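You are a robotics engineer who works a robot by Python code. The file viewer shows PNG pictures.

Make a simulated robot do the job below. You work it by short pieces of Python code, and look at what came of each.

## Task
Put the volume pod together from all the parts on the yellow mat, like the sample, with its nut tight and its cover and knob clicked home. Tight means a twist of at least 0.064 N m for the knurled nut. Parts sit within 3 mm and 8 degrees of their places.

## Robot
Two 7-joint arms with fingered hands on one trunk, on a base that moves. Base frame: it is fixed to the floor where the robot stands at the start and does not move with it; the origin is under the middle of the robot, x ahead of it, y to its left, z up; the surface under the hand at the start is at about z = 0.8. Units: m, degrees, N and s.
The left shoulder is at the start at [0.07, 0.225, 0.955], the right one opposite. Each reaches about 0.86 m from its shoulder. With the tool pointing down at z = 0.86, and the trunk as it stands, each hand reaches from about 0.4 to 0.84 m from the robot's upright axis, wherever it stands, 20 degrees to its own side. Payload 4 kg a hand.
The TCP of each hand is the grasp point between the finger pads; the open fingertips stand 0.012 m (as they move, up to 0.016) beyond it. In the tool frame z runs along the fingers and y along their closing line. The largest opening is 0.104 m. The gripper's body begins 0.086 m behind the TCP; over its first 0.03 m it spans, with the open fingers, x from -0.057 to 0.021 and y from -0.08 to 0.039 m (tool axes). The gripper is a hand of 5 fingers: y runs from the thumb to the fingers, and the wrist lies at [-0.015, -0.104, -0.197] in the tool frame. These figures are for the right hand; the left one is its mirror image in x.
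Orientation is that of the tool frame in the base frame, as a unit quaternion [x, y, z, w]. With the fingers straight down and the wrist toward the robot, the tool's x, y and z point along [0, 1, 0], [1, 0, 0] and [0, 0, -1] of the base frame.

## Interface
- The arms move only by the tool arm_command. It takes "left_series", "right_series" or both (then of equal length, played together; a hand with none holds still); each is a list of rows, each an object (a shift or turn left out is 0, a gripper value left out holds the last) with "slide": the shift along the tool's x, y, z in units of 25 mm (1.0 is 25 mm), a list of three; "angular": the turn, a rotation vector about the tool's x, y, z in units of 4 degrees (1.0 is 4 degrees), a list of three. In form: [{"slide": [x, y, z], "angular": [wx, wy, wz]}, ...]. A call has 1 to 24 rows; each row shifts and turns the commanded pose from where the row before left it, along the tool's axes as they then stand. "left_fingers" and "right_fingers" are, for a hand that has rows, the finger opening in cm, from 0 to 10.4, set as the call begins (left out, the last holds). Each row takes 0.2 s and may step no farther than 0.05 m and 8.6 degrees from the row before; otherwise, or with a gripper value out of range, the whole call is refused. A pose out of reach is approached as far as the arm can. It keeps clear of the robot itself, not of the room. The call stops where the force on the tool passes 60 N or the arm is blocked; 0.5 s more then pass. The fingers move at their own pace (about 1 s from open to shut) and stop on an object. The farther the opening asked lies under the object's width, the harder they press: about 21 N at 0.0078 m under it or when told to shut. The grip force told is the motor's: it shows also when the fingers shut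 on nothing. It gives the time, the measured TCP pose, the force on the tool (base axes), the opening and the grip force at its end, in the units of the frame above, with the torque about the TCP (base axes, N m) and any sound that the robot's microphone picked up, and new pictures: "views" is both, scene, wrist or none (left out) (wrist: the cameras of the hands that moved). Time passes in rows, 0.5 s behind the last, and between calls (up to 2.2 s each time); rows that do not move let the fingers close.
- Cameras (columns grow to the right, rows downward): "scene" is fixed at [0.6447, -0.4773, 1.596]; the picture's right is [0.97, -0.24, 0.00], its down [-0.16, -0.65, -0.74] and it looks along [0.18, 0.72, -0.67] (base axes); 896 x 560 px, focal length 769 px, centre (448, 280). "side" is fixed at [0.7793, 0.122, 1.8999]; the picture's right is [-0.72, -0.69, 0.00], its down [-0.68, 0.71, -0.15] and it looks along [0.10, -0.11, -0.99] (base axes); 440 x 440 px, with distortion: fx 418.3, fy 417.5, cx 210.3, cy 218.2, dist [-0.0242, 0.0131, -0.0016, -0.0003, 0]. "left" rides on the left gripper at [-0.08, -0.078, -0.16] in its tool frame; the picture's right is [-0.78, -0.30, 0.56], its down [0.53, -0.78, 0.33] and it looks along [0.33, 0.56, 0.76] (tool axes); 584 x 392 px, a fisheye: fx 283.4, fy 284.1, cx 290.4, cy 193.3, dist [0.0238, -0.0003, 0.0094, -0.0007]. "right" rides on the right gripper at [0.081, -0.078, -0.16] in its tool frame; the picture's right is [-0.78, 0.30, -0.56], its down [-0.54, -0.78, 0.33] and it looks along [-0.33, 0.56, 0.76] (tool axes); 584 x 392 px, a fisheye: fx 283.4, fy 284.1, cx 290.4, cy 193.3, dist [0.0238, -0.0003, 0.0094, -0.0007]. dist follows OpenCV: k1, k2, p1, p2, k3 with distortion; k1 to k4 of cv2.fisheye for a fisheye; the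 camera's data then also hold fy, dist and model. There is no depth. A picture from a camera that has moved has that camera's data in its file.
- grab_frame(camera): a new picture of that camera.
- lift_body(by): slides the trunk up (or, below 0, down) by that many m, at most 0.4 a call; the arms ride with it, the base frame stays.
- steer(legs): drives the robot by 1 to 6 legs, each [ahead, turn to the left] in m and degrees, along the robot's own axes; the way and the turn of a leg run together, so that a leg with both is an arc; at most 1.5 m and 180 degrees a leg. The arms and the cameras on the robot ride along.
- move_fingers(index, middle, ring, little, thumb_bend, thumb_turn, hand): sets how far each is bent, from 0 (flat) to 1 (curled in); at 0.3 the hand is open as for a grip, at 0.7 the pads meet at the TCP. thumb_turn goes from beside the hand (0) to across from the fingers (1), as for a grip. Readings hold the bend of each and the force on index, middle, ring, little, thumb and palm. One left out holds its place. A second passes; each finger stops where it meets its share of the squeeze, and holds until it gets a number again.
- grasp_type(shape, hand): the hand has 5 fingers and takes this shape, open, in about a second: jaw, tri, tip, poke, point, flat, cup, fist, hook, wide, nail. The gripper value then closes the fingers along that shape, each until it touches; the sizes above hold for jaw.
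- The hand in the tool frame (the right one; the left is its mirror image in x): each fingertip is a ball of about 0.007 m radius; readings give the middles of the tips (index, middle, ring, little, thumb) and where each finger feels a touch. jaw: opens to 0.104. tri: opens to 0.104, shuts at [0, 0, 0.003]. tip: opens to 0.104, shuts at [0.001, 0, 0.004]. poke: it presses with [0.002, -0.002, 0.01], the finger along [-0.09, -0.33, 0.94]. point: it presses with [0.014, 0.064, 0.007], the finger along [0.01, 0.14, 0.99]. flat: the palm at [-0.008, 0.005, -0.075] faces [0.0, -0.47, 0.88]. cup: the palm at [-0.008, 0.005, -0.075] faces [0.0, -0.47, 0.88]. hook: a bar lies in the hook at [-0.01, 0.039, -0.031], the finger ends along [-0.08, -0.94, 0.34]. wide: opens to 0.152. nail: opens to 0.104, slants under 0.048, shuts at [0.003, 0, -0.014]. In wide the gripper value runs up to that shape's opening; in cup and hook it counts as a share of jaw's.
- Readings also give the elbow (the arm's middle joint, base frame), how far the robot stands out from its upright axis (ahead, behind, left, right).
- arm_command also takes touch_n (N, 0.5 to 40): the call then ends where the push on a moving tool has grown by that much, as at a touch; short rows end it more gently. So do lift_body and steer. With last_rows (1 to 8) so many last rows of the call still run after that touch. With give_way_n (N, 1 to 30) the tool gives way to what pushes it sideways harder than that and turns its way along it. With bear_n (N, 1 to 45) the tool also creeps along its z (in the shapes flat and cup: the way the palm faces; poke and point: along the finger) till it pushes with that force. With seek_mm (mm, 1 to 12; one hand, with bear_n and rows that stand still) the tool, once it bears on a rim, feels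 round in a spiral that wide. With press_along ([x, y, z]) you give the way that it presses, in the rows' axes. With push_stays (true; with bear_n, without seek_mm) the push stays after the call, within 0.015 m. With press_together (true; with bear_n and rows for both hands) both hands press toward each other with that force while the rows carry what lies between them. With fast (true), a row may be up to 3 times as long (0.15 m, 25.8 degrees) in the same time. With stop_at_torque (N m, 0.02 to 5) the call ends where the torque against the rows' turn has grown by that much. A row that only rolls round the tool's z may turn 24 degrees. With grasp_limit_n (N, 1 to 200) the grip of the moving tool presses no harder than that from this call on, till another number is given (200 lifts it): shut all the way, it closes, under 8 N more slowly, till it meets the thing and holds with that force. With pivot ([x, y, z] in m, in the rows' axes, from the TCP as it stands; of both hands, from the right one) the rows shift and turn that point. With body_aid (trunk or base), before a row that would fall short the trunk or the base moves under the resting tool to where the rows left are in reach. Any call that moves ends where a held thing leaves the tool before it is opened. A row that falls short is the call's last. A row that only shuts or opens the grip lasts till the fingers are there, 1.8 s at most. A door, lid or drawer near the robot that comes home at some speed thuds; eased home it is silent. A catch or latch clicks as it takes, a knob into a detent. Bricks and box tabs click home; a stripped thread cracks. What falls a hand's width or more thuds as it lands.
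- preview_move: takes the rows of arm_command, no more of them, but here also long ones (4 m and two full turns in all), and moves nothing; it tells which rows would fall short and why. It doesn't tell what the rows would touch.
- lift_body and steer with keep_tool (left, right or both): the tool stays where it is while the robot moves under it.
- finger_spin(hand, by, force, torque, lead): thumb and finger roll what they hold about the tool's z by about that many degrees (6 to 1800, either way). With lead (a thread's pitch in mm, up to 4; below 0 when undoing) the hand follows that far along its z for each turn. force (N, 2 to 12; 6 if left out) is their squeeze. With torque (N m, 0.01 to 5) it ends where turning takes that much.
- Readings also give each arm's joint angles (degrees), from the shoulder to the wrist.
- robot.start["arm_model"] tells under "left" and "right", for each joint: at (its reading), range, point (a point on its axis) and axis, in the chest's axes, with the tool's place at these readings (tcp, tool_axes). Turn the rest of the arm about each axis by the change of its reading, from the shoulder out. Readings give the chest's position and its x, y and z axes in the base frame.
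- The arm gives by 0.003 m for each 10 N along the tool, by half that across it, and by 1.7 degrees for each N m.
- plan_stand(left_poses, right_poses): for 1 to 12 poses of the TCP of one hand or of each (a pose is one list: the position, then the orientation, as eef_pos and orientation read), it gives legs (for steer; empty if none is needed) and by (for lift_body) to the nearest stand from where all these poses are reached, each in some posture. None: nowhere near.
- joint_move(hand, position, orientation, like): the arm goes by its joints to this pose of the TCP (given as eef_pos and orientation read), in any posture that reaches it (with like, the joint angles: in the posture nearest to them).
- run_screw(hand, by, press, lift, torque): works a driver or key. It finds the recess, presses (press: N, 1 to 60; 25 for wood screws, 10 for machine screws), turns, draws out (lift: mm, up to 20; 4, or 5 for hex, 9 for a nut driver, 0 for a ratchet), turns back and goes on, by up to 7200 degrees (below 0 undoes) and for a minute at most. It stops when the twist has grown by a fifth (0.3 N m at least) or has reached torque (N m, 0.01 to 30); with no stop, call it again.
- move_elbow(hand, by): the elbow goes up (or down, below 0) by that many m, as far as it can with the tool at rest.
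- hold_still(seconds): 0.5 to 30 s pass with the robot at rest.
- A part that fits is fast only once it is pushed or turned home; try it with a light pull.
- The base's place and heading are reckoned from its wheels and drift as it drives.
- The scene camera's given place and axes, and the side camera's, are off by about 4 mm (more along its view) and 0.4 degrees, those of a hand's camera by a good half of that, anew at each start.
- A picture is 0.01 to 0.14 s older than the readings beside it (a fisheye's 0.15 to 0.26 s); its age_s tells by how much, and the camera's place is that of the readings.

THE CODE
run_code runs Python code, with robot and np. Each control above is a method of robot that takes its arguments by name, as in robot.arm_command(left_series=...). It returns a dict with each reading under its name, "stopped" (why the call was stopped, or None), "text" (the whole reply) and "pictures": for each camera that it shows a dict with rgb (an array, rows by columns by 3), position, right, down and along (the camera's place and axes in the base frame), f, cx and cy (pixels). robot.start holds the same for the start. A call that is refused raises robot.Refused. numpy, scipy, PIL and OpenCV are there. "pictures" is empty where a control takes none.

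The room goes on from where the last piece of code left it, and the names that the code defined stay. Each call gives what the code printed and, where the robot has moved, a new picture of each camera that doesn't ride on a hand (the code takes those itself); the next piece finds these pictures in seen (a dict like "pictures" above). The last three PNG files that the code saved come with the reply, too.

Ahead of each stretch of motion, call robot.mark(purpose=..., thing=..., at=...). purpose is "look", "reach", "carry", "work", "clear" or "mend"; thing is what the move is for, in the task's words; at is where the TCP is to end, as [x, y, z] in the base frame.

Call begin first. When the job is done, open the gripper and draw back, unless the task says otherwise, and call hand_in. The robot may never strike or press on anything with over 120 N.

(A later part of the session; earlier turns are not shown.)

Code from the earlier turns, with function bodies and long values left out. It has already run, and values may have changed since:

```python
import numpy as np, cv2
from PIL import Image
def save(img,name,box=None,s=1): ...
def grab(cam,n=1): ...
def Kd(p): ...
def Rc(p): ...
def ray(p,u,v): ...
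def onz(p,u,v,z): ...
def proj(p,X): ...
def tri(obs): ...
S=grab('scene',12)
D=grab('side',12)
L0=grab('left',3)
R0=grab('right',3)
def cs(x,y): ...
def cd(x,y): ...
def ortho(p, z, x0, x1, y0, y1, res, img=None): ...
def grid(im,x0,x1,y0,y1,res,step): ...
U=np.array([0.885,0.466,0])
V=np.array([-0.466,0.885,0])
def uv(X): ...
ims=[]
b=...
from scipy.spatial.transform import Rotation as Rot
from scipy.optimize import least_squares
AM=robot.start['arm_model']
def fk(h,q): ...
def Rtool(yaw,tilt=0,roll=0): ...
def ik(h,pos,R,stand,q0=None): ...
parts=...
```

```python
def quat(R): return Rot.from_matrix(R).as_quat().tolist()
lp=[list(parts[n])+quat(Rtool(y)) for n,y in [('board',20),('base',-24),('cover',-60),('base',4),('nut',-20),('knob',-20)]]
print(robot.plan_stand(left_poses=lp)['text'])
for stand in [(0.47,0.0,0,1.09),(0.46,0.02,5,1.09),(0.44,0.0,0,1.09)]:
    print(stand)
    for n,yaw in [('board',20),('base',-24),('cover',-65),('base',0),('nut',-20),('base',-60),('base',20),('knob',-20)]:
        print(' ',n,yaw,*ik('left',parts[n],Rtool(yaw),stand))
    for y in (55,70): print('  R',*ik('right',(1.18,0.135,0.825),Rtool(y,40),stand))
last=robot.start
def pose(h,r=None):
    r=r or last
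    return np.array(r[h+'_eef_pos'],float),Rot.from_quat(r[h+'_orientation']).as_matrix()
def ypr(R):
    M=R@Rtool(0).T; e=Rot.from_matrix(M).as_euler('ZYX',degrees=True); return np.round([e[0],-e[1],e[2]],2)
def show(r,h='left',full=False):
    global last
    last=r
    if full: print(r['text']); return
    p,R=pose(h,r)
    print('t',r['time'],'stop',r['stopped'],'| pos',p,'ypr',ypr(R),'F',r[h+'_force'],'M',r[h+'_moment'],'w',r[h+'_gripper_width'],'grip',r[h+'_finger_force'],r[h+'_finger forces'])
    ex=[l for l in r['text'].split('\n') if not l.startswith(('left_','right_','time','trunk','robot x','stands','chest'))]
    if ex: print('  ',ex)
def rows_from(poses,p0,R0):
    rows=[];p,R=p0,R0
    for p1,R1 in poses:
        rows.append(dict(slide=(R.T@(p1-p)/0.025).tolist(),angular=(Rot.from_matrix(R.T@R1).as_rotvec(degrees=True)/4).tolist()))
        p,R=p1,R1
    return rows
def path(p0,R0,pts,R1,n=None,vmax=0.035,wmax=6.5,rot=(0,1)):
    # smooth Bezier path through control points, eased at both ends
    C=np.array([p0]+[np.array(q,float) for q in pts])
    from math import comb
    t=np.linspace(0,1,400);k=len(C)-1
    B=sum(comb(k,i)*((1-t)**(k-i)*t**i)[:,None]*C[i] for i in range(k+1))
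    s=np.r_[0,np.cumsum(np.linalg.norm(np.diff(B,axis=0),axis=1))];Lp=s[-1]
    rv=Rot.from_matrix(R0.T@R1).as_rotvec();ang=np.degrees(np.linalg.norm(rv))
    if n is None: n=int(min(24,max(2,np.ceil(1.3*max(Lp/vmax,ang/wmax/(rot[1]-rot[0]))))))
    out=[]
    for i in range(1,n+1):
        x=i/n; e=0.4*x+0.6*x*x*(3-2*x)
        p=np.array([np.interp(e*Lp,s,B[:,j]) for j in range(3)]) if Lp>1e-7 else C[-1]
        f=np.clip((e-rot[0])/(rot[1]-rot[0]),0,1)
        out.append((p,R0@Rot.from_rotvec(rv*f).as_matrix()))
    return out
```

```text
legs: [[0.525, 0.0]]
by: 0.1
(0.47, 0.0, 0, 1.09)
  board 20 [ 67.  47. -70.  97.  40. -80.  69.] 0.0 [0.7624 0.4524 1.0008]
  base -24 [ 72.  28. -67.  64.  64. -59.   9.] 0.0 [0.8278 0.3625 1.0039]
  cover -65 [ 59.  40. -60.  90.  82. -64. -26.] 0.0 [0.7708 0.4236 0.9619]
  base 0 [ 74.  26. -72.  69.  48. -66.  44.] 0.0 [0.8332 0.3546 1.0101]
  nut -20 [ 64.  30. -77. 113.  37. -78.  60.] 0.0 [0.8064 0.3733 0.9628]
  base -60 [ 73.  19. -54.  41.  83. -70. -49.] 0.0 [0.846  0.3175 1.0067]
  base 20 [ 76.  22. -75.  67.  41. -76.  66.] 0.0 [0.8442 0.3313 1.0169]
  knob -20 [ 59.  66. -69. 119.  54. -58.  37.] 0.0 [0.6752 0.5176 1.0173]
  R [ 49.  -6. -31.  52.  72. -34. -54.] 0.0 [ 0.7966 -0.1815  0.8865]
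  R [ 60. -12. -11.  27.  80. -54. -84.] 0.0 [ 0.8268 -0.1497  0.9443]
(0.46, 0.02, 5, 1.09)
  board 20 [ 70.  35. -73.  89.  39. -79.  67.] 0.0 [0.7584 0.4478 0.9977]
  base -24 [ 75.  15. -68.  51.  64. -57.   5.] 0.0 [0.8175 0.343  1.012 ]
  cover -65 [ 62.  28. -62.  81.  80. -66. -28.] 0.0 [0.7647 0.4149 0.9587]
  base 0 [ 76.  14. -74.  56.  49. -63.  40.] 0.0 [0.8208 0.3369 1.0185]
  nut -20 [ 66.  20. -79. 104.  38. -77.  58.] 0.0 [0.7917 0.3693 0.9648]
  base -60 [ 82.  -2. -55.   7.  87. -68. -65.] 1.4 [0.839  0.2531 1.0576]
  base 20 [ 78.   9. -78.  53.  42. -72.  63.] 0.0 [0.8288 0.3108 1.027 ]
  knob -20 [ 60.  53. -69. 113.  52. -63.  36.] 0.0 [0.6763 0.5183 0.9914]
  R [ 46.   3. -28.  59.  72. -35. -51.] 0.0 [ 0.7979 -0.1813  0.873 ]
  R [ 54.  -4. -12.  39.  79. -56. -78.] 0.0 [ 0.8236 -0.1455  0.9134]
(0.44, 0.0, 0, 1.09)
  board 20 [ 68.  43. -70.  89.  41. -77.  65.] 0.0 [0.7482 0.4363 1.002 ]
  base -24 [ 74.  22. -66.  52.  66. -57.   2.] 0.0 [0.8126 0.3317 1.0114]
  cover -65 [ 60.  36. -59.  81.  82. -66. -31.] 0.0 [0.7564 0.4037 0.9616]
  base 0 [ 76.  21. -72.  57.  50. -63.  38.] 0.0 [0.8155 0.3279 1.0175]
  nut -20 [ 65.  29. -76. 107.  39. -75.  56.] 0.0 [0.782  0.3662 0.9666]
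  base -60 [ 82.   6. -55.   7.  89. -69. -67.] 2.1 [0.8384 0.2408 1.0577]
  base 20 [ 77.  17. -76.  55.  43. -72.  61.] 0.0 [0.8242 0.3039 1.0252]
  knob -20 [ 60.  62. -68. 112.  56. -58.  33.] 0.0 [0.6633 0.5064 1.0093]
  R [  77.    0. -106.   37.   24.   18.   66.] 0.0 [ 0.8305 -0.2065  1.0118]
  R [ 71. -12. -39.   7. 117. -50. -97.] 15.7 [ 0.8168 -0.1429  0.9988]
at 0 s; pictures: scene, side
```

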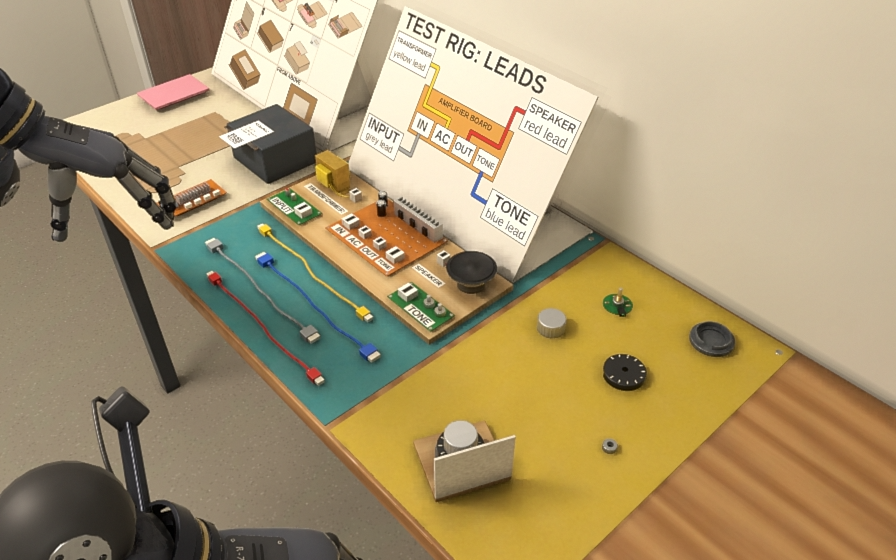

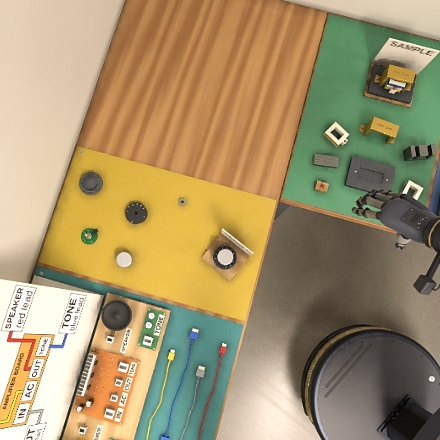

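```python
robot.mark(purpose='reach',thing='the parts of the volume pod on the yellow mat',at=[0.80,0.296,1.17])
r=robot.lift_body(by=0.13); show(r)
r=robot.steer(legs=[[0.37,0.0]]); show(r,full=True)
L1=grab('left',4); R1=grab('right',4); D1=grab('side',4)
save(L1['rgb'],'a.png',None,2); save(R1['rgb'],'b.png',None,2); save(D1['rgb'],'c.png',None,2.2)
```

```text
t 2.1 stop None | pos [0.4396 0.2955 1.1727] ypr [-0.   -0.08 -0.08] F [-0.7, 0.3, 0.8] M [0.01, -0.01, 0.0] w 0.1035 grip 0.1 [0.0, 0.0, 0.0, 0.0, 0.0, 0.0]
time: 4.9
left_eef_pos: [0.8209, 0.2977, 1.1732]
left_orientation: [0.705, 0.709, -0.001, -0.001]
left_force: [0.0, -0.9, 0.1]
left_moment: [-0.02, 0.01, -0.01]
left_gripper_width: 0.1035
left_finger_force: 0.0
left_shape: jaw
left_bend: [0.3, 0.3, 0.3, 0.3, 0.3, 0.97]
left_finger forces: [0.0, 0.0, 0.0, 0.0, 0.1, 0.0]
left_fingertips: [[-0.0059, 0.0582, 0.0027], [0.0105, 0.0594, 0.0041], [0.0282, 0.0604, -0.0001], [0.0435, 0.057, -0.0187], [-0.0004, -0.059, 0.0023]]
left_joint angles: [102.6, 58.6, -46.3, 110.6, 85.6, -115.2, 46.2]
left_elbow: [0.6283, 0.4995, 1.1411]
right_eef_pos: [0.9848, -0.2055, 1.1545]
right_orientation: [0.706, 0.709, 0.0, -0.001]
right_force: [-0.4, -0.2, 0.3]
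right_moment: [0.01, 0.03, 0.0]
right_gripper_width: 0.1037
right_finger_force: 0.0
right_shape: jaw
right_bend: [0.3, 0.3, 0.3, 0.3, 0.3, 0.97]
right_finger forces: [0.1, 0.0, 0.1, 0.1, 0.0, 0.1]
right_fingertips: [[0.0055, 0.0588, 0.0033], [-0.0107, 0.0594, 0.0043], [-0.0284, 0.0587, 0.0005], [-0.0428, 0.0567, -0.0184], [0.0009, -0.0589, 0.0015]]
right_joint angles: [90.6, 27.2, -37.0, 84.3, 50.8, -115.1, 32.5]
right_elbow: [0.7543, -0.3616, 1.1073]
trunk travel left (down, up): [-0.582, 0.358]
robot x, y, heading: [0.3833, 0.0008, 0.2]
stands out: [0.677, 0.27, 0.579, 0.445]
chest position: [0.3825, 0.0013, 1.087]
chest axes: [[1.0, 0.0049, -0.0009], [-0.0049, 1.0, -0.0001], [0.0009, 0.0001, 1.0]]
at 5 s; pictures: scene, side, a.png, b.png, c.png
```

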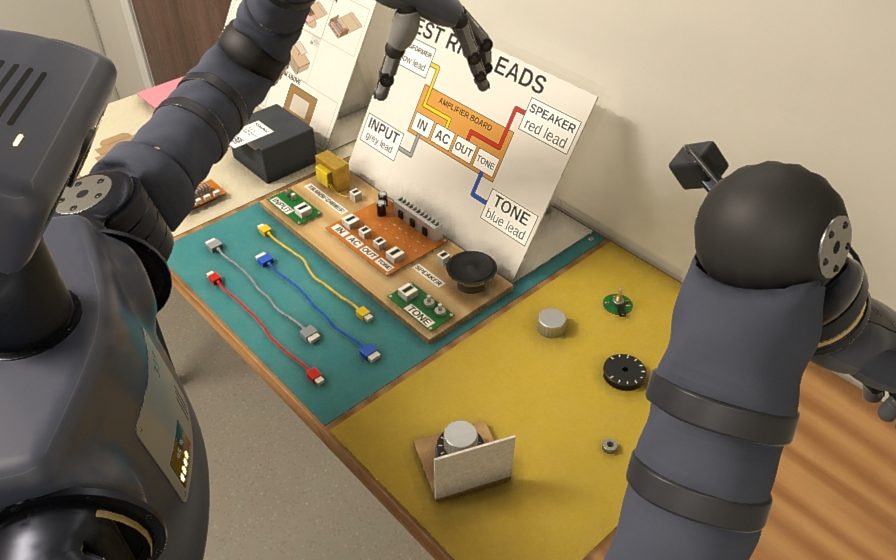

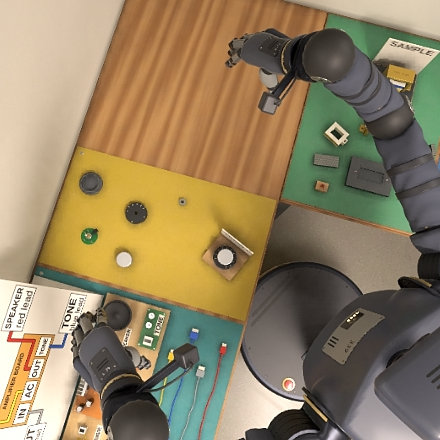

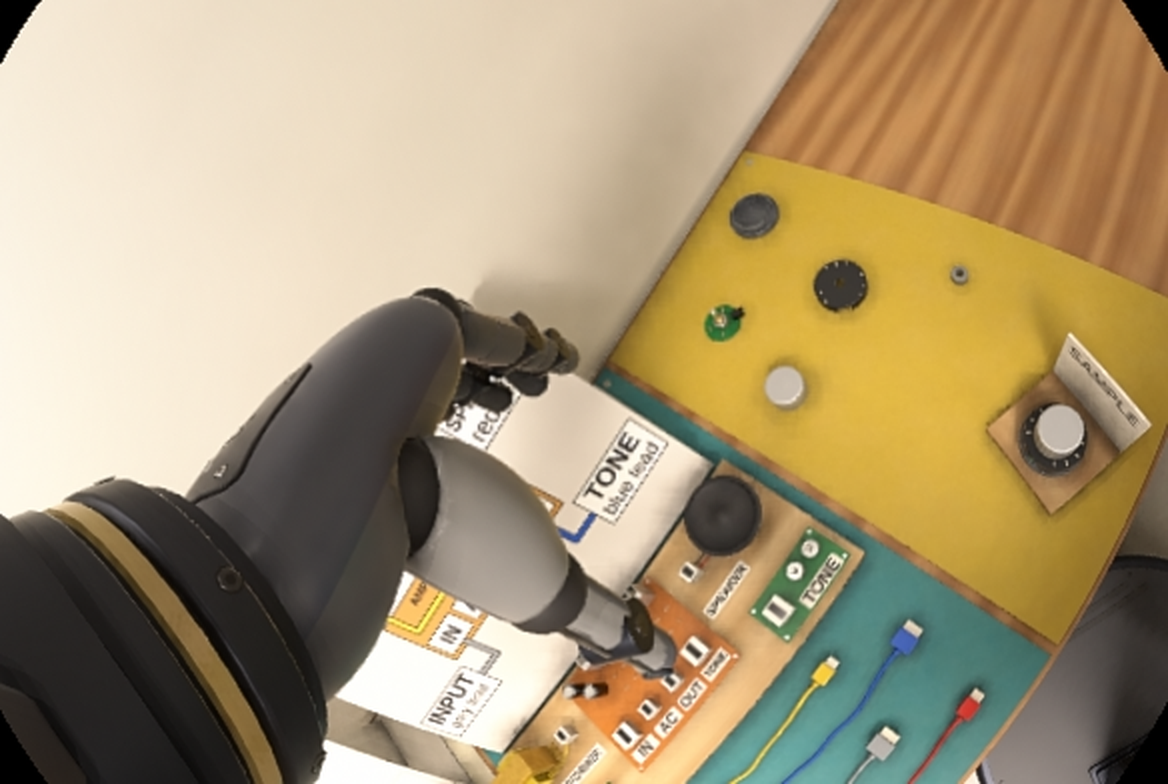

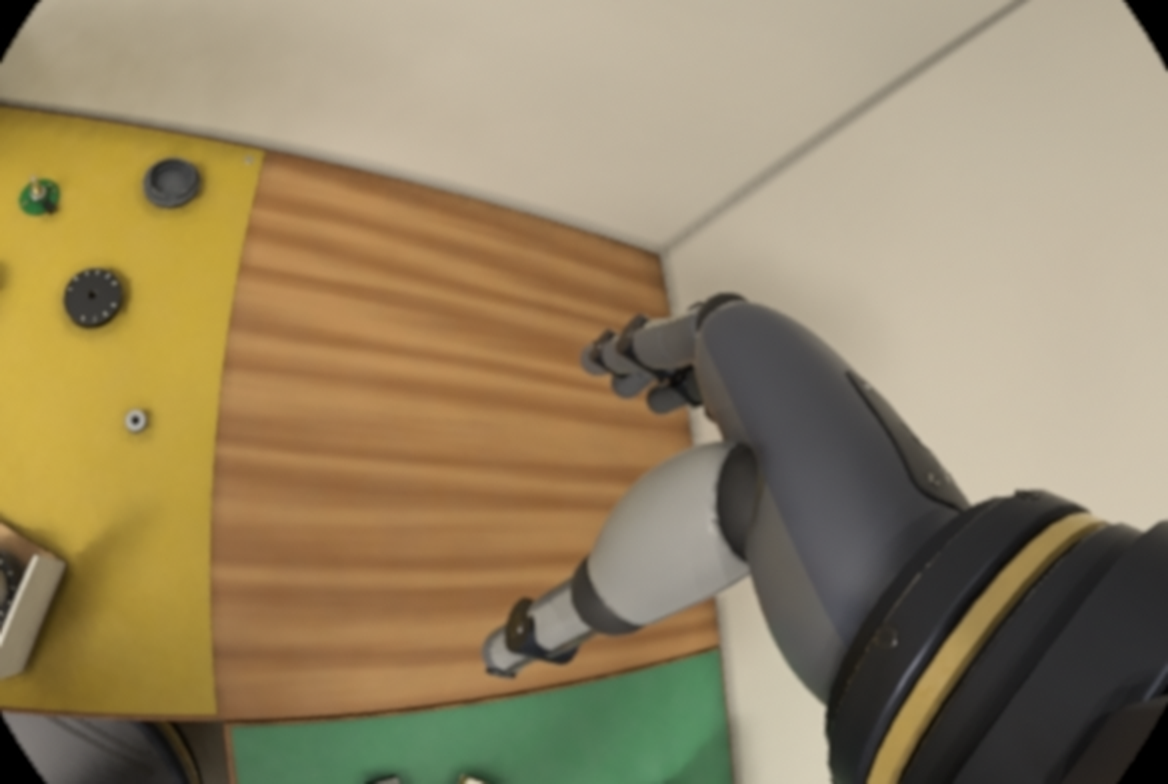

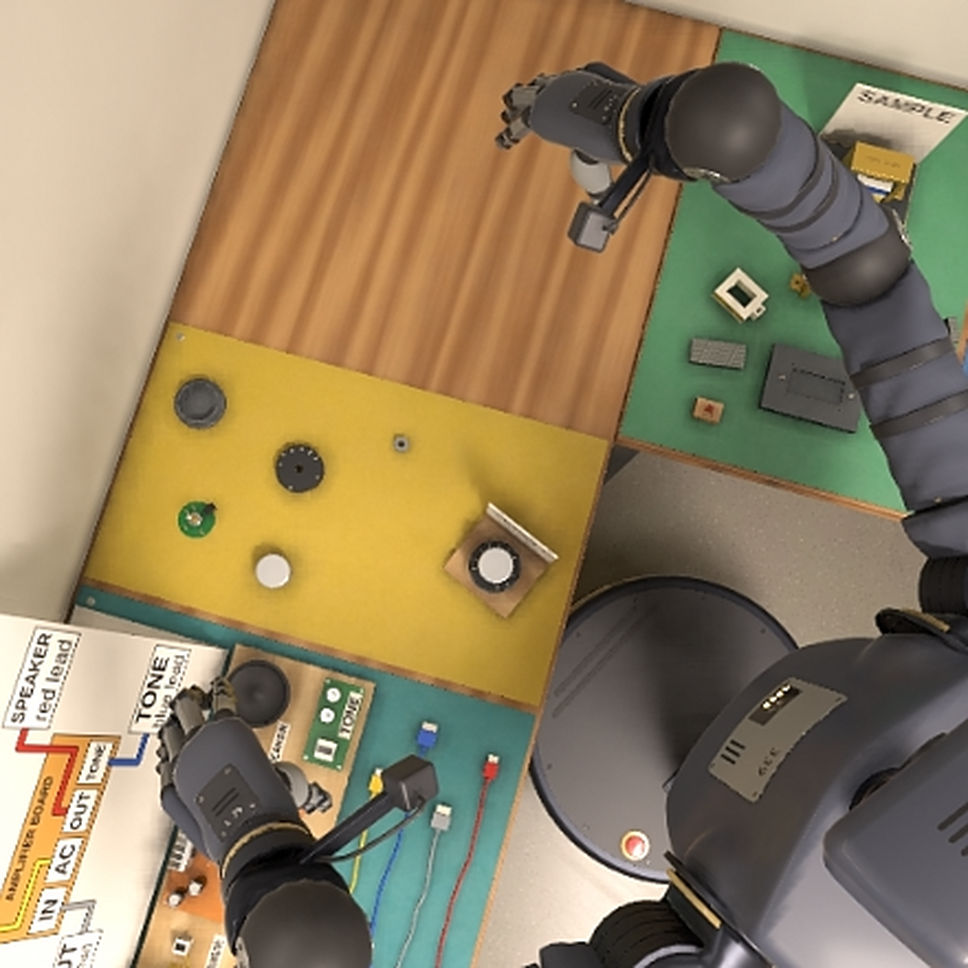

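```python
for a in [(790,650),(740,690),(700,740),(675,790),(667,830),(680,860)]:
    print(a,[uv(onz(D1,a[0]/2.2,a[1]/2.2,z)) for z in (1.1,0.95,0.8)])
S1=seen['scene']
print('badge',tri([(S1,187,497),(D1,800/2.2,678/2.2)]))
for n,a,b,z in [('knobtop',(785,383),None,0.817),('cover',(840,283),(92,295),0.806),('nut',(959,273),(135,420),0.803),('base',(753,215),(173,181),0.805)]:
    print(n,onz(L1,a[0]/2-.5,a[1]/2-.5,z), None if b is None else (onz(R1,b[0]/2-.5,b[1]/2-.5,z),tri([(L1,a[0]/2-.5,a[1]/2-.5),(R1,b[0]/2-.5,b[1]/2-.5)])))
# wall corner from two right-hand pictures
def plane(p,a,b):
    n=np.cross(ray(p,a[0]/2,a[1]/2),ray(p,b[0]/2,b[1]/2)); return n/np.linalg.norm(n)
for p,a in [(R0,(800,57)),(R1,(850,120))]:
    r_=ray(p,a[0]/2,a[1]/2); print(uv(p['position']),uv(r_),[uv(p['position']+r_*(v-p['position']@V)/(r_@V)) for v in (-1.08,-1.1)])
save(L1['rgb'],'a.png',(480,155,584,265),8)
```

```text
(790, 650) [array([ 0.468, -0.303,  1.1  ]), array([ 0.415, -0.313,  0.95 ]), array([ 0.363, -0.322,  0.8  ])]
(740, 690) [array([ 0.501, -0.259,  1.1  ]), array([ 0.455, -0.26 ,  0.95 ]), array([ 0.409, -0.26 ,  0.8  ])]
(700, 740) [array([ 0.524, -0.209,  1.1  ]), array([ 0.482, -0.201,  0.95 ]), array([ 0.441, -0.192,  0.8  ])]
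(675, 790) [array([ 0.534, -0.164,  1.1  ]), array([ 0.495, -0.146,  0.95 ]), array([ 0.455, -0.129,  0.8  ])]
(667, 830) [array([ 0.533, -0.13 ,  1.1  ]), array([ 0.493, -0.107,  0.95 ]), array([ 0.453, -0.083,  0.8  ])]
(680, 860) [array([ 0.516, -0.11 ,  1.1  ]), array([ 0.473, -0.082,  0.95 ]), array([ 0.43 , -0.055,  0.8  ])]
badge (array([ 0.5077, -0.0591,  0.999 ]), [array([-6.12, -0.16]), array([-1.83, -1.84])])
knobtop [0.9848 0.2387 0.817 ] None
cover [1.0508 0.1334 0.806 ] (array([1.0522, 0.1304, 0.806 ]), (array([1.0535, 0.1327, 0.8014]), [array([-0.01,  0.01]), array([0.  , 0.01])]))
nut [0.9849 0.0267 0.803 ] (array([0.9859, 0.0238, 0.803 ]), (array([0.9867, 0.0251, 0.7987]), [array([0.06, 0.06]), array([ 0.02, -0.09])]))
base [1.1948 0.163  0.805 ] (array([1.198 , 0.1558, 0.805 ]), (array([1.2042, 0.1619, 0.794 ]), [array([-0.03, -0.  ]), array([-0.01,  0.04])]))
[ 0.401 -0.358  1.183] [ 0.721 -0.659 -0.216] [array([ 1.19 , -1.08 ,  0.946]), array([ 1.212, -1.1  ,  0.94 ])]
[ 0.743 -0.533  1.313] [ 0.628 -0.748 -0.215] [array([ 1.202, -1.08 ,  1.157]), array([ 1.219, -1.1  ,  1.151])]
at 5 s; pictures: a.png
```

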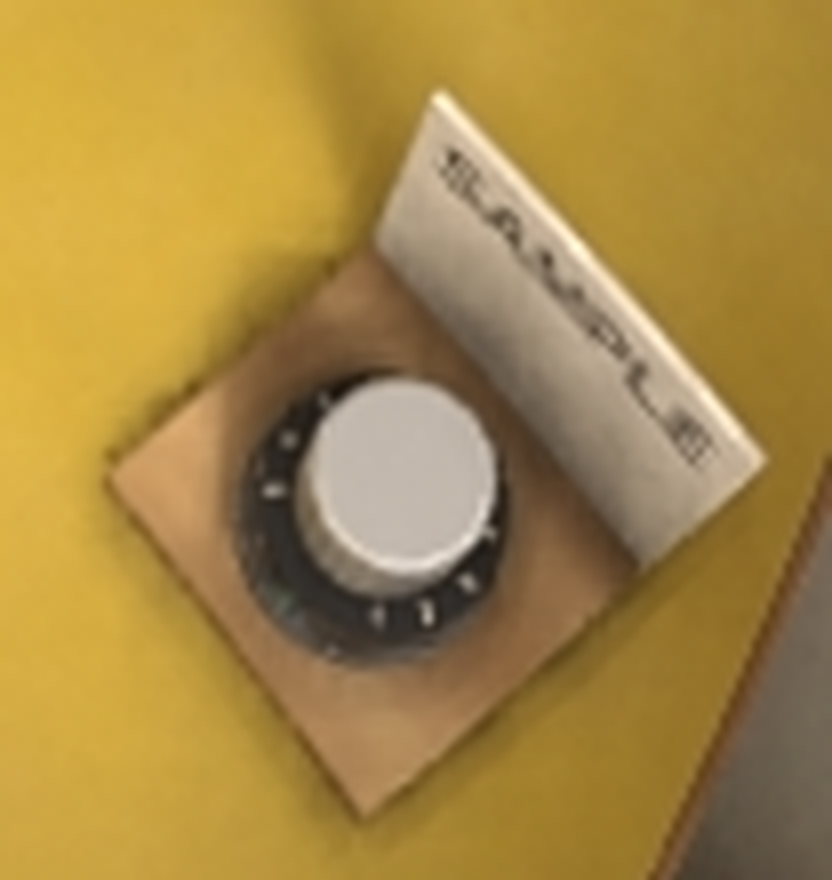

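```python
robot.mark(purpose='reach',thing='the parts of the volume pod on the yellow mat',at=[0.945,0.298,1.173])
r=robot.steer(legs=[[0.125,0.0]]); show(r,full=True)
L2=grab('left',6); R2=grab('right',6)
save(L2['rgb'],'a.png',None,2); save(R2['rgb'],'b.png',None,2)
```

```text
time: 6.0
left_eef_pos: [0.9522, 0.2992, 1.1704]
left_orientation: [0.706, 0.708, -0.002, -0.003]
left_force: [0.9, -0.5, 0.2]
left_moment: [-0.02, 0.04, -0.01]
left_gripper_width: 0.1035
left_finger_force: 0.2
left_shape: jaw
left_bend: [0.3, 0.3, 0.3, 0.3, 0.3, 0.97]
left_finger forces: [0.1, 0.0, 0.0, 0.0, 0.0, 0.0]
left_fingertips: [[-0.0059, 0.0582, 0.0027], [0.0105, 0.0594, 0.0041], [0.0282, 0.0604, -0.0001], [0.0435, 0.057, -0.0187], [-0.0004, -0.059, 0.0023]]
left_joint angles: [102.6, 58.5, -46.3, 110.5, 85.6, -115.3, 46.2]
left_elbow: [0.7521, 0.502, 1.1394]
right_eef_pos: [1.1151, -0.2041, 1.1524]
right_orientation: [0.705, 0.709, -0.002, -0.003]
right_force: [0.9, -0.3, -0.9]
right_moment: [-0.02, 0.06, 0.01]
right_gripper_width: 0.1037
right_finger_force: 0.1
right_shape: jaw
right_bend: [0.3, 0.3, 0.3, 0.3, 0.3, 0.97]
right_finger forces: [0.1, 0.0, 0.0, 0.0, 0.0, 0.1]
right_fingertips: [[0.0055, 0.0588, 0.0033], [-0.0107, 0.0594, 0.0043], [-0.0284, 0.0587, 0.0005], [-0.0428, 0.0567, -0.0184], [0.0009, -0.0589, 0.0015]]
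right_joint angles: [90.6, 27.2, -37.1, 84.2, 50.8, -115.2, 32.5]
right_elbow: [0.8765, -0.3627, 1.1051]
trunk travel left (down, up): [-0.582, 0.358]
robot x, y, heading: [0.5091, 0.0012, -0.1]
stands out: [0.682, 0.27, 0.579, 0.445]
chest position: [0.5136, 0.0008, 1.0872]
chest axes: [[1.0, 0.0045, -0.005], [-0.0045, 1.0, -0.0001], [0.005, 0.0002, 1.0]]
at 6 s; pictures: scene, side, a.png, b.png
```

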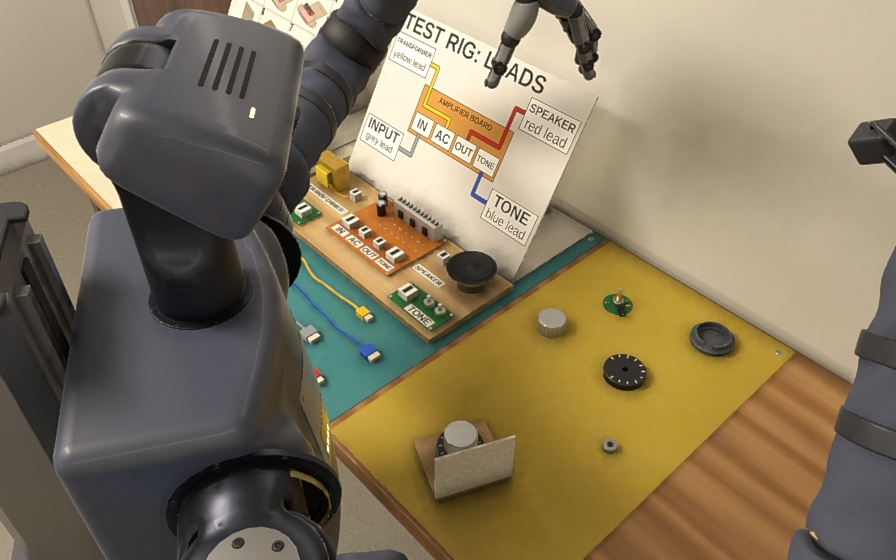

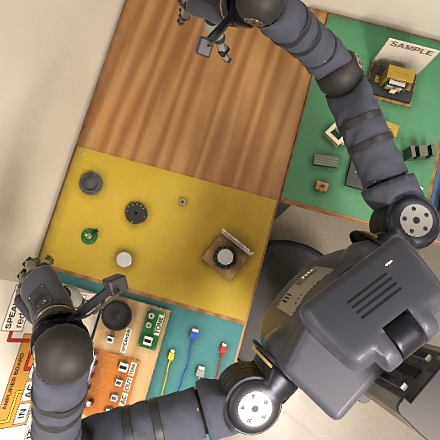

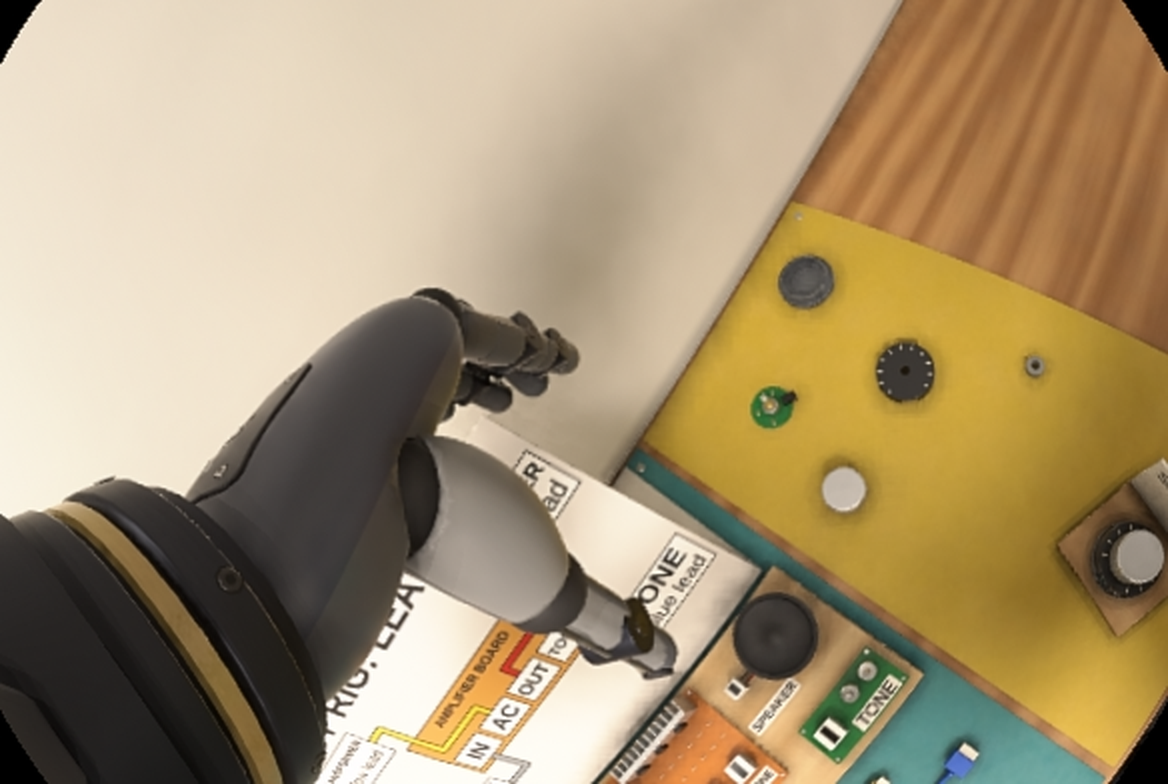

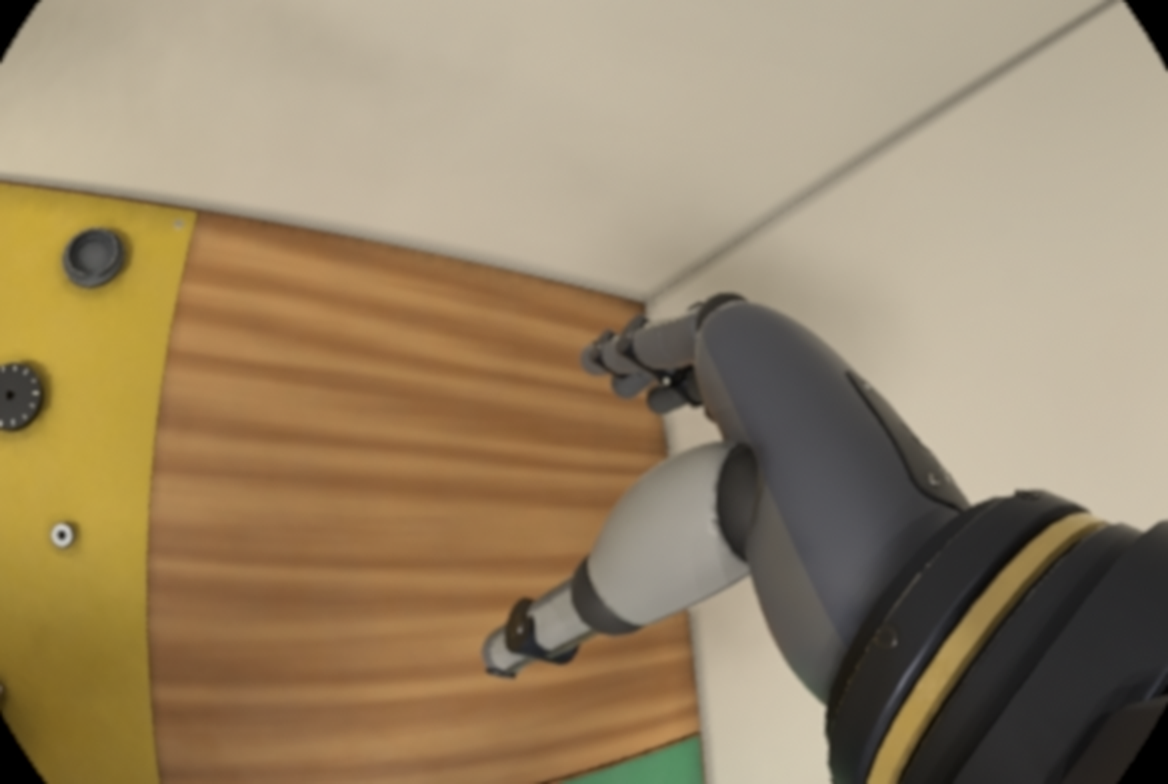

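```python
r=robot.grab_frame(camera='left'); print(r['text'][:600])
for n,a,z in [('knobtop',(843,488),0.817),('cover',(905,370),0.806),('nut',(1035,366),0.803),('base',(806,281),0.805),('board',(772,407),0.797)]:
    print(n,onz(L2,a[0]/2-.5,a[1]/2-.5,z))
def go(h,pts,R1,fingers=None,n=None,vmax=0.035,wmax=6.5,rot=(0,1),start=None,**kw):
    p0,R0_=start if start is not None else pose(h)
    rows=rows_from(path(p0,R0_,pts,R1,n,vmax,wmax,rot),p0,R0_)
    a={h+'_series':rows}
    if fingers is not None: a[h+'_fingers']=fingers
    r=robot.arm_command(**a,**kw); show(r,h); return r
def prev(h,pts,R1,n=None,vmax=0.035,wmax=6.5,rot=(0,1)):
    p0,R0_=pose(h)
    rows=rows_from(path(p0,R0_,pts,R1,n,vmax,wmax,rot),p0,R0_)
    print(robot.preview_move(**{h+'_series':rows})['text'])
robot.mark(purpose='reach',thing='green board of the volume pod',at=[1.10,0.262,0.90])
r=robot.grasp_type(shape='tip',hand='left'); show(r); print(r['left_fingertips'],r['chest position'],r['chest axes'])
prev('left',[(1.06,0.262,1.06),(1.10,0.262,0.90)],Rtool(22))
```

```text
taken
knobtop [0.9929 0.242  0.817 ]
cover [1.0599 0.1351 0.806 ]
nut [0.9927 0.029  0.803 ]
base [1.2031 0.1641 0.805 ]
board [1.1063 0.2654 0.797 ]
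t 6.9 stop None | pos [0.9465 0.2979 1.1719] ypr [ 0.16 -0.    0.  ] F [0.1, 0.0, 0.5] M [-0.03, 0.0, 0.02] w 0.0984 grip 0.1 [0.0, 0.0, 0.0, 0.0, 0.0, 0.0]
[[-0.0003, 0.0585, 0.0021], [0.0089, -0.0023, -0.0452], [0.0261, -0.0072, -0.0503], [0.036, -0.0094, -0.0551], [-0.0004, -0.059, 0.0023]] [0.51, 0.0019, 1.0862] [[1.0, 0.0045, -0.0005], [-0.0045, 1.0, -0.0001], [0.0005, 0.0001, 1.0]]
every row is in reach
left fingertips at the last pose, as now bent (base frame): [[1.154, 0.284, 0.899], [1.093, 0.269, 0.946], [1.084, 0.284, 0.951], [1.078, 0.293, 0.956], [1.045, 0.24, 0.899]]
at 7 s; pictures: scene, side
```

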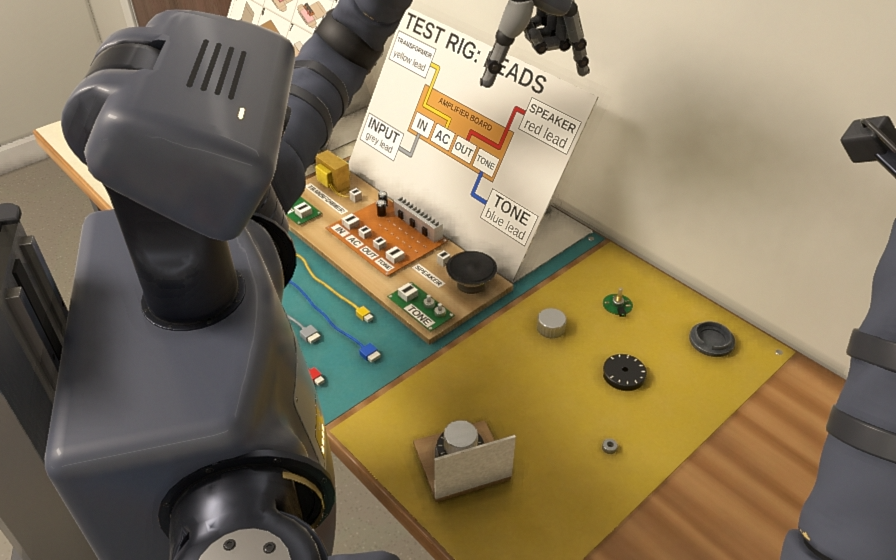

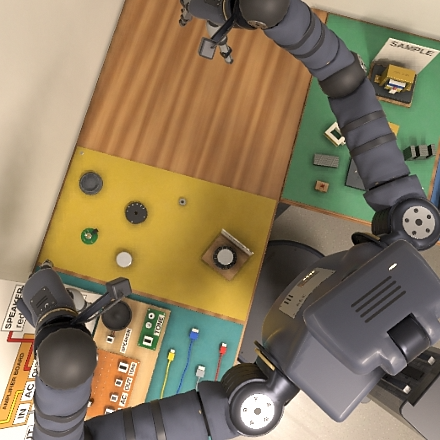

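```python
LV={}; RD={}; SV={}
def snap(name,n=6,scene=True):
    LV[name]=grab('left',n); RD[name]=last
    if scene: SV[name]=grab('scene',n)
snap('high')
robot.mark(purpose='reach',thing='green board of the volume pod',at=[1.103,0.264,0.895])
r=go('left',[(1.07,0.264,1.06),(1.103,0.264,0.895)],Rtool(22),fingers=3.0)
print(r['left_fingertips'],r['left_elbow'],r['left_joint angles'],r['chest position'])
snap('b1')
save(LV['b1']['rgb'],'a.png',None,2)
```

```text
t 10.0 stop None | pos [1.1034 0.2651 0.8956] ypr [21.86 -0.    0.  ] F [-0.4, -0.3, -0.3] M [0.0, -0.01, 0.03] w 0.029 grip 0.1 [0.0, 0.1, 0.0, 0.0, 0.1, 0.0]
   ["left joints allow a turn about the tool's z of: [170.0, -130.0]"]
[[-0.0001, 0.0218, 0.0039], [0.0092, -0.0036, -0.0468], [0.025, -0.0067, -0.0555], [0.0372, -0.0087, -0.0622], [0.0001, -0.023, 0.0026]] [0.7983, 0.4725, 1.0545] [80.8, 50.8, -76.7, 104.5, 50.5, -86.7, 73.0] [0.5097, 0.0019, 1.0859]
at 10 s; pictures: scene, side, a.png
```

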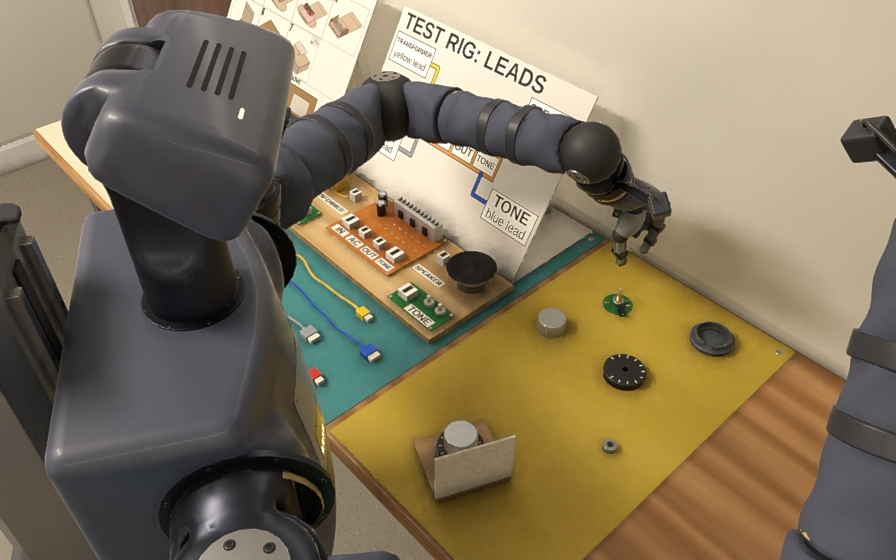

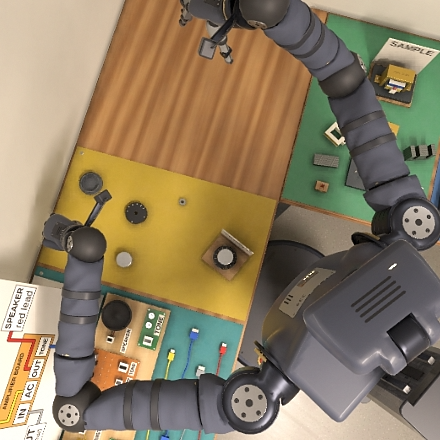

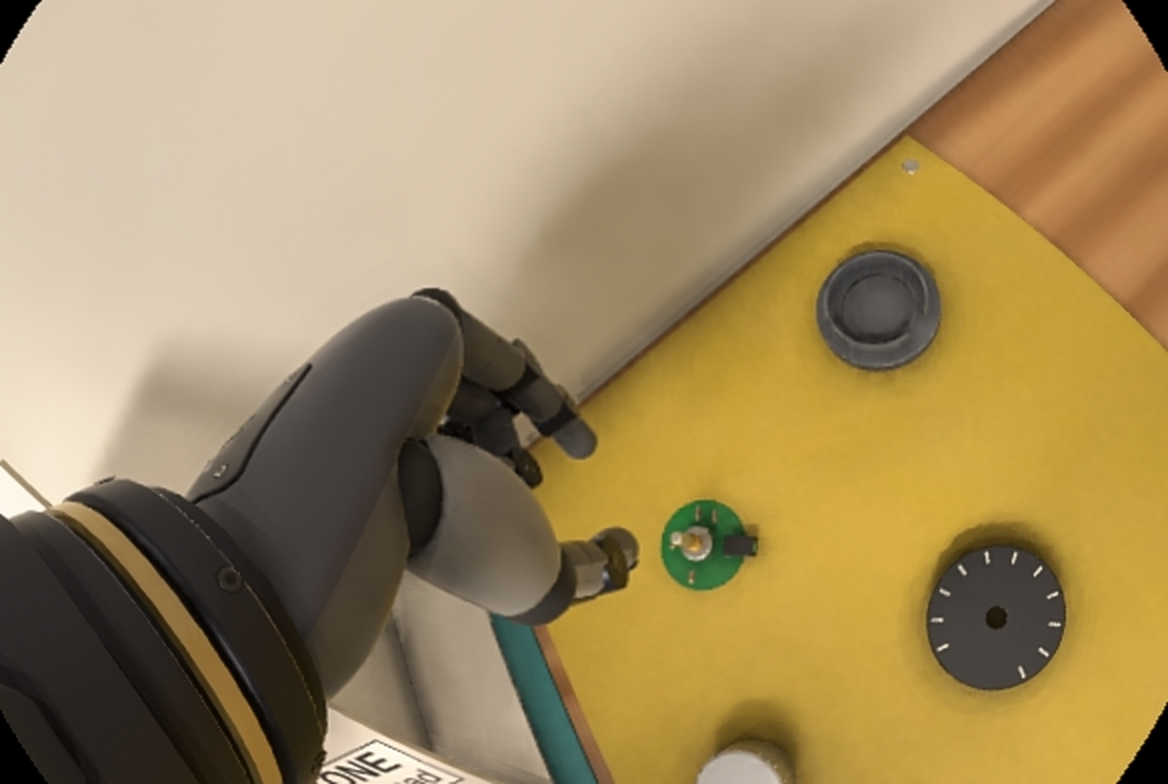

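```python
def crop(p,c,half,s,gain=1.0,gamma=1.0):
    im=p['f32'] if 'f32' in p else p['rgb'].astype(float)
    im=255*np.clip(im*gain/255,0,1)**gamma
    M=np.array([[1/s,0,c[0]-half],[0,1/s,c[1]-half]])
    n=int(2*half*s)
    return np.clip(cv2.warpAffine(im.astype(np.float32),M,(n,n),flags=cv2.INTER_CUBIC|cv2.WARP_INVERSE_MAP),0,255).astype(np.uint8)
LV['b1']=grab('left',16)
p=LV['b1']
Image.fromarray(crop(p,(354,272),32,14)).save('a.png')
Image.fromarray(crop(p,(439,155),38,12,2.0)).save('b.png')
Image.fromarray(crop(p,(498,308),42,11,1.5)).save('c.png')
for k in LV: 
    pp,R=pose('left',RD[k]); print(k,R.T@(LV[k]['position']-pp),(Rc(LV[k])@R))
```

```text
high [-0.0802 -0.0778 -0.162 ] [[-0.777  -0.2949  0.5562]
 [ 0.5327 -0.7787  0.3312]
 [ 0.3354  0.5537  0.7622]]
b1 [-0.0811 -0.0774 -0.1612] [[-0.7763 -0.2962  0.5564]
 [ 0.5344 -0.7773  0.3318]
 [ 0.3342  0.5549  0.7617]]
at 10 s; pictures: a.png, b.png, c.png
```

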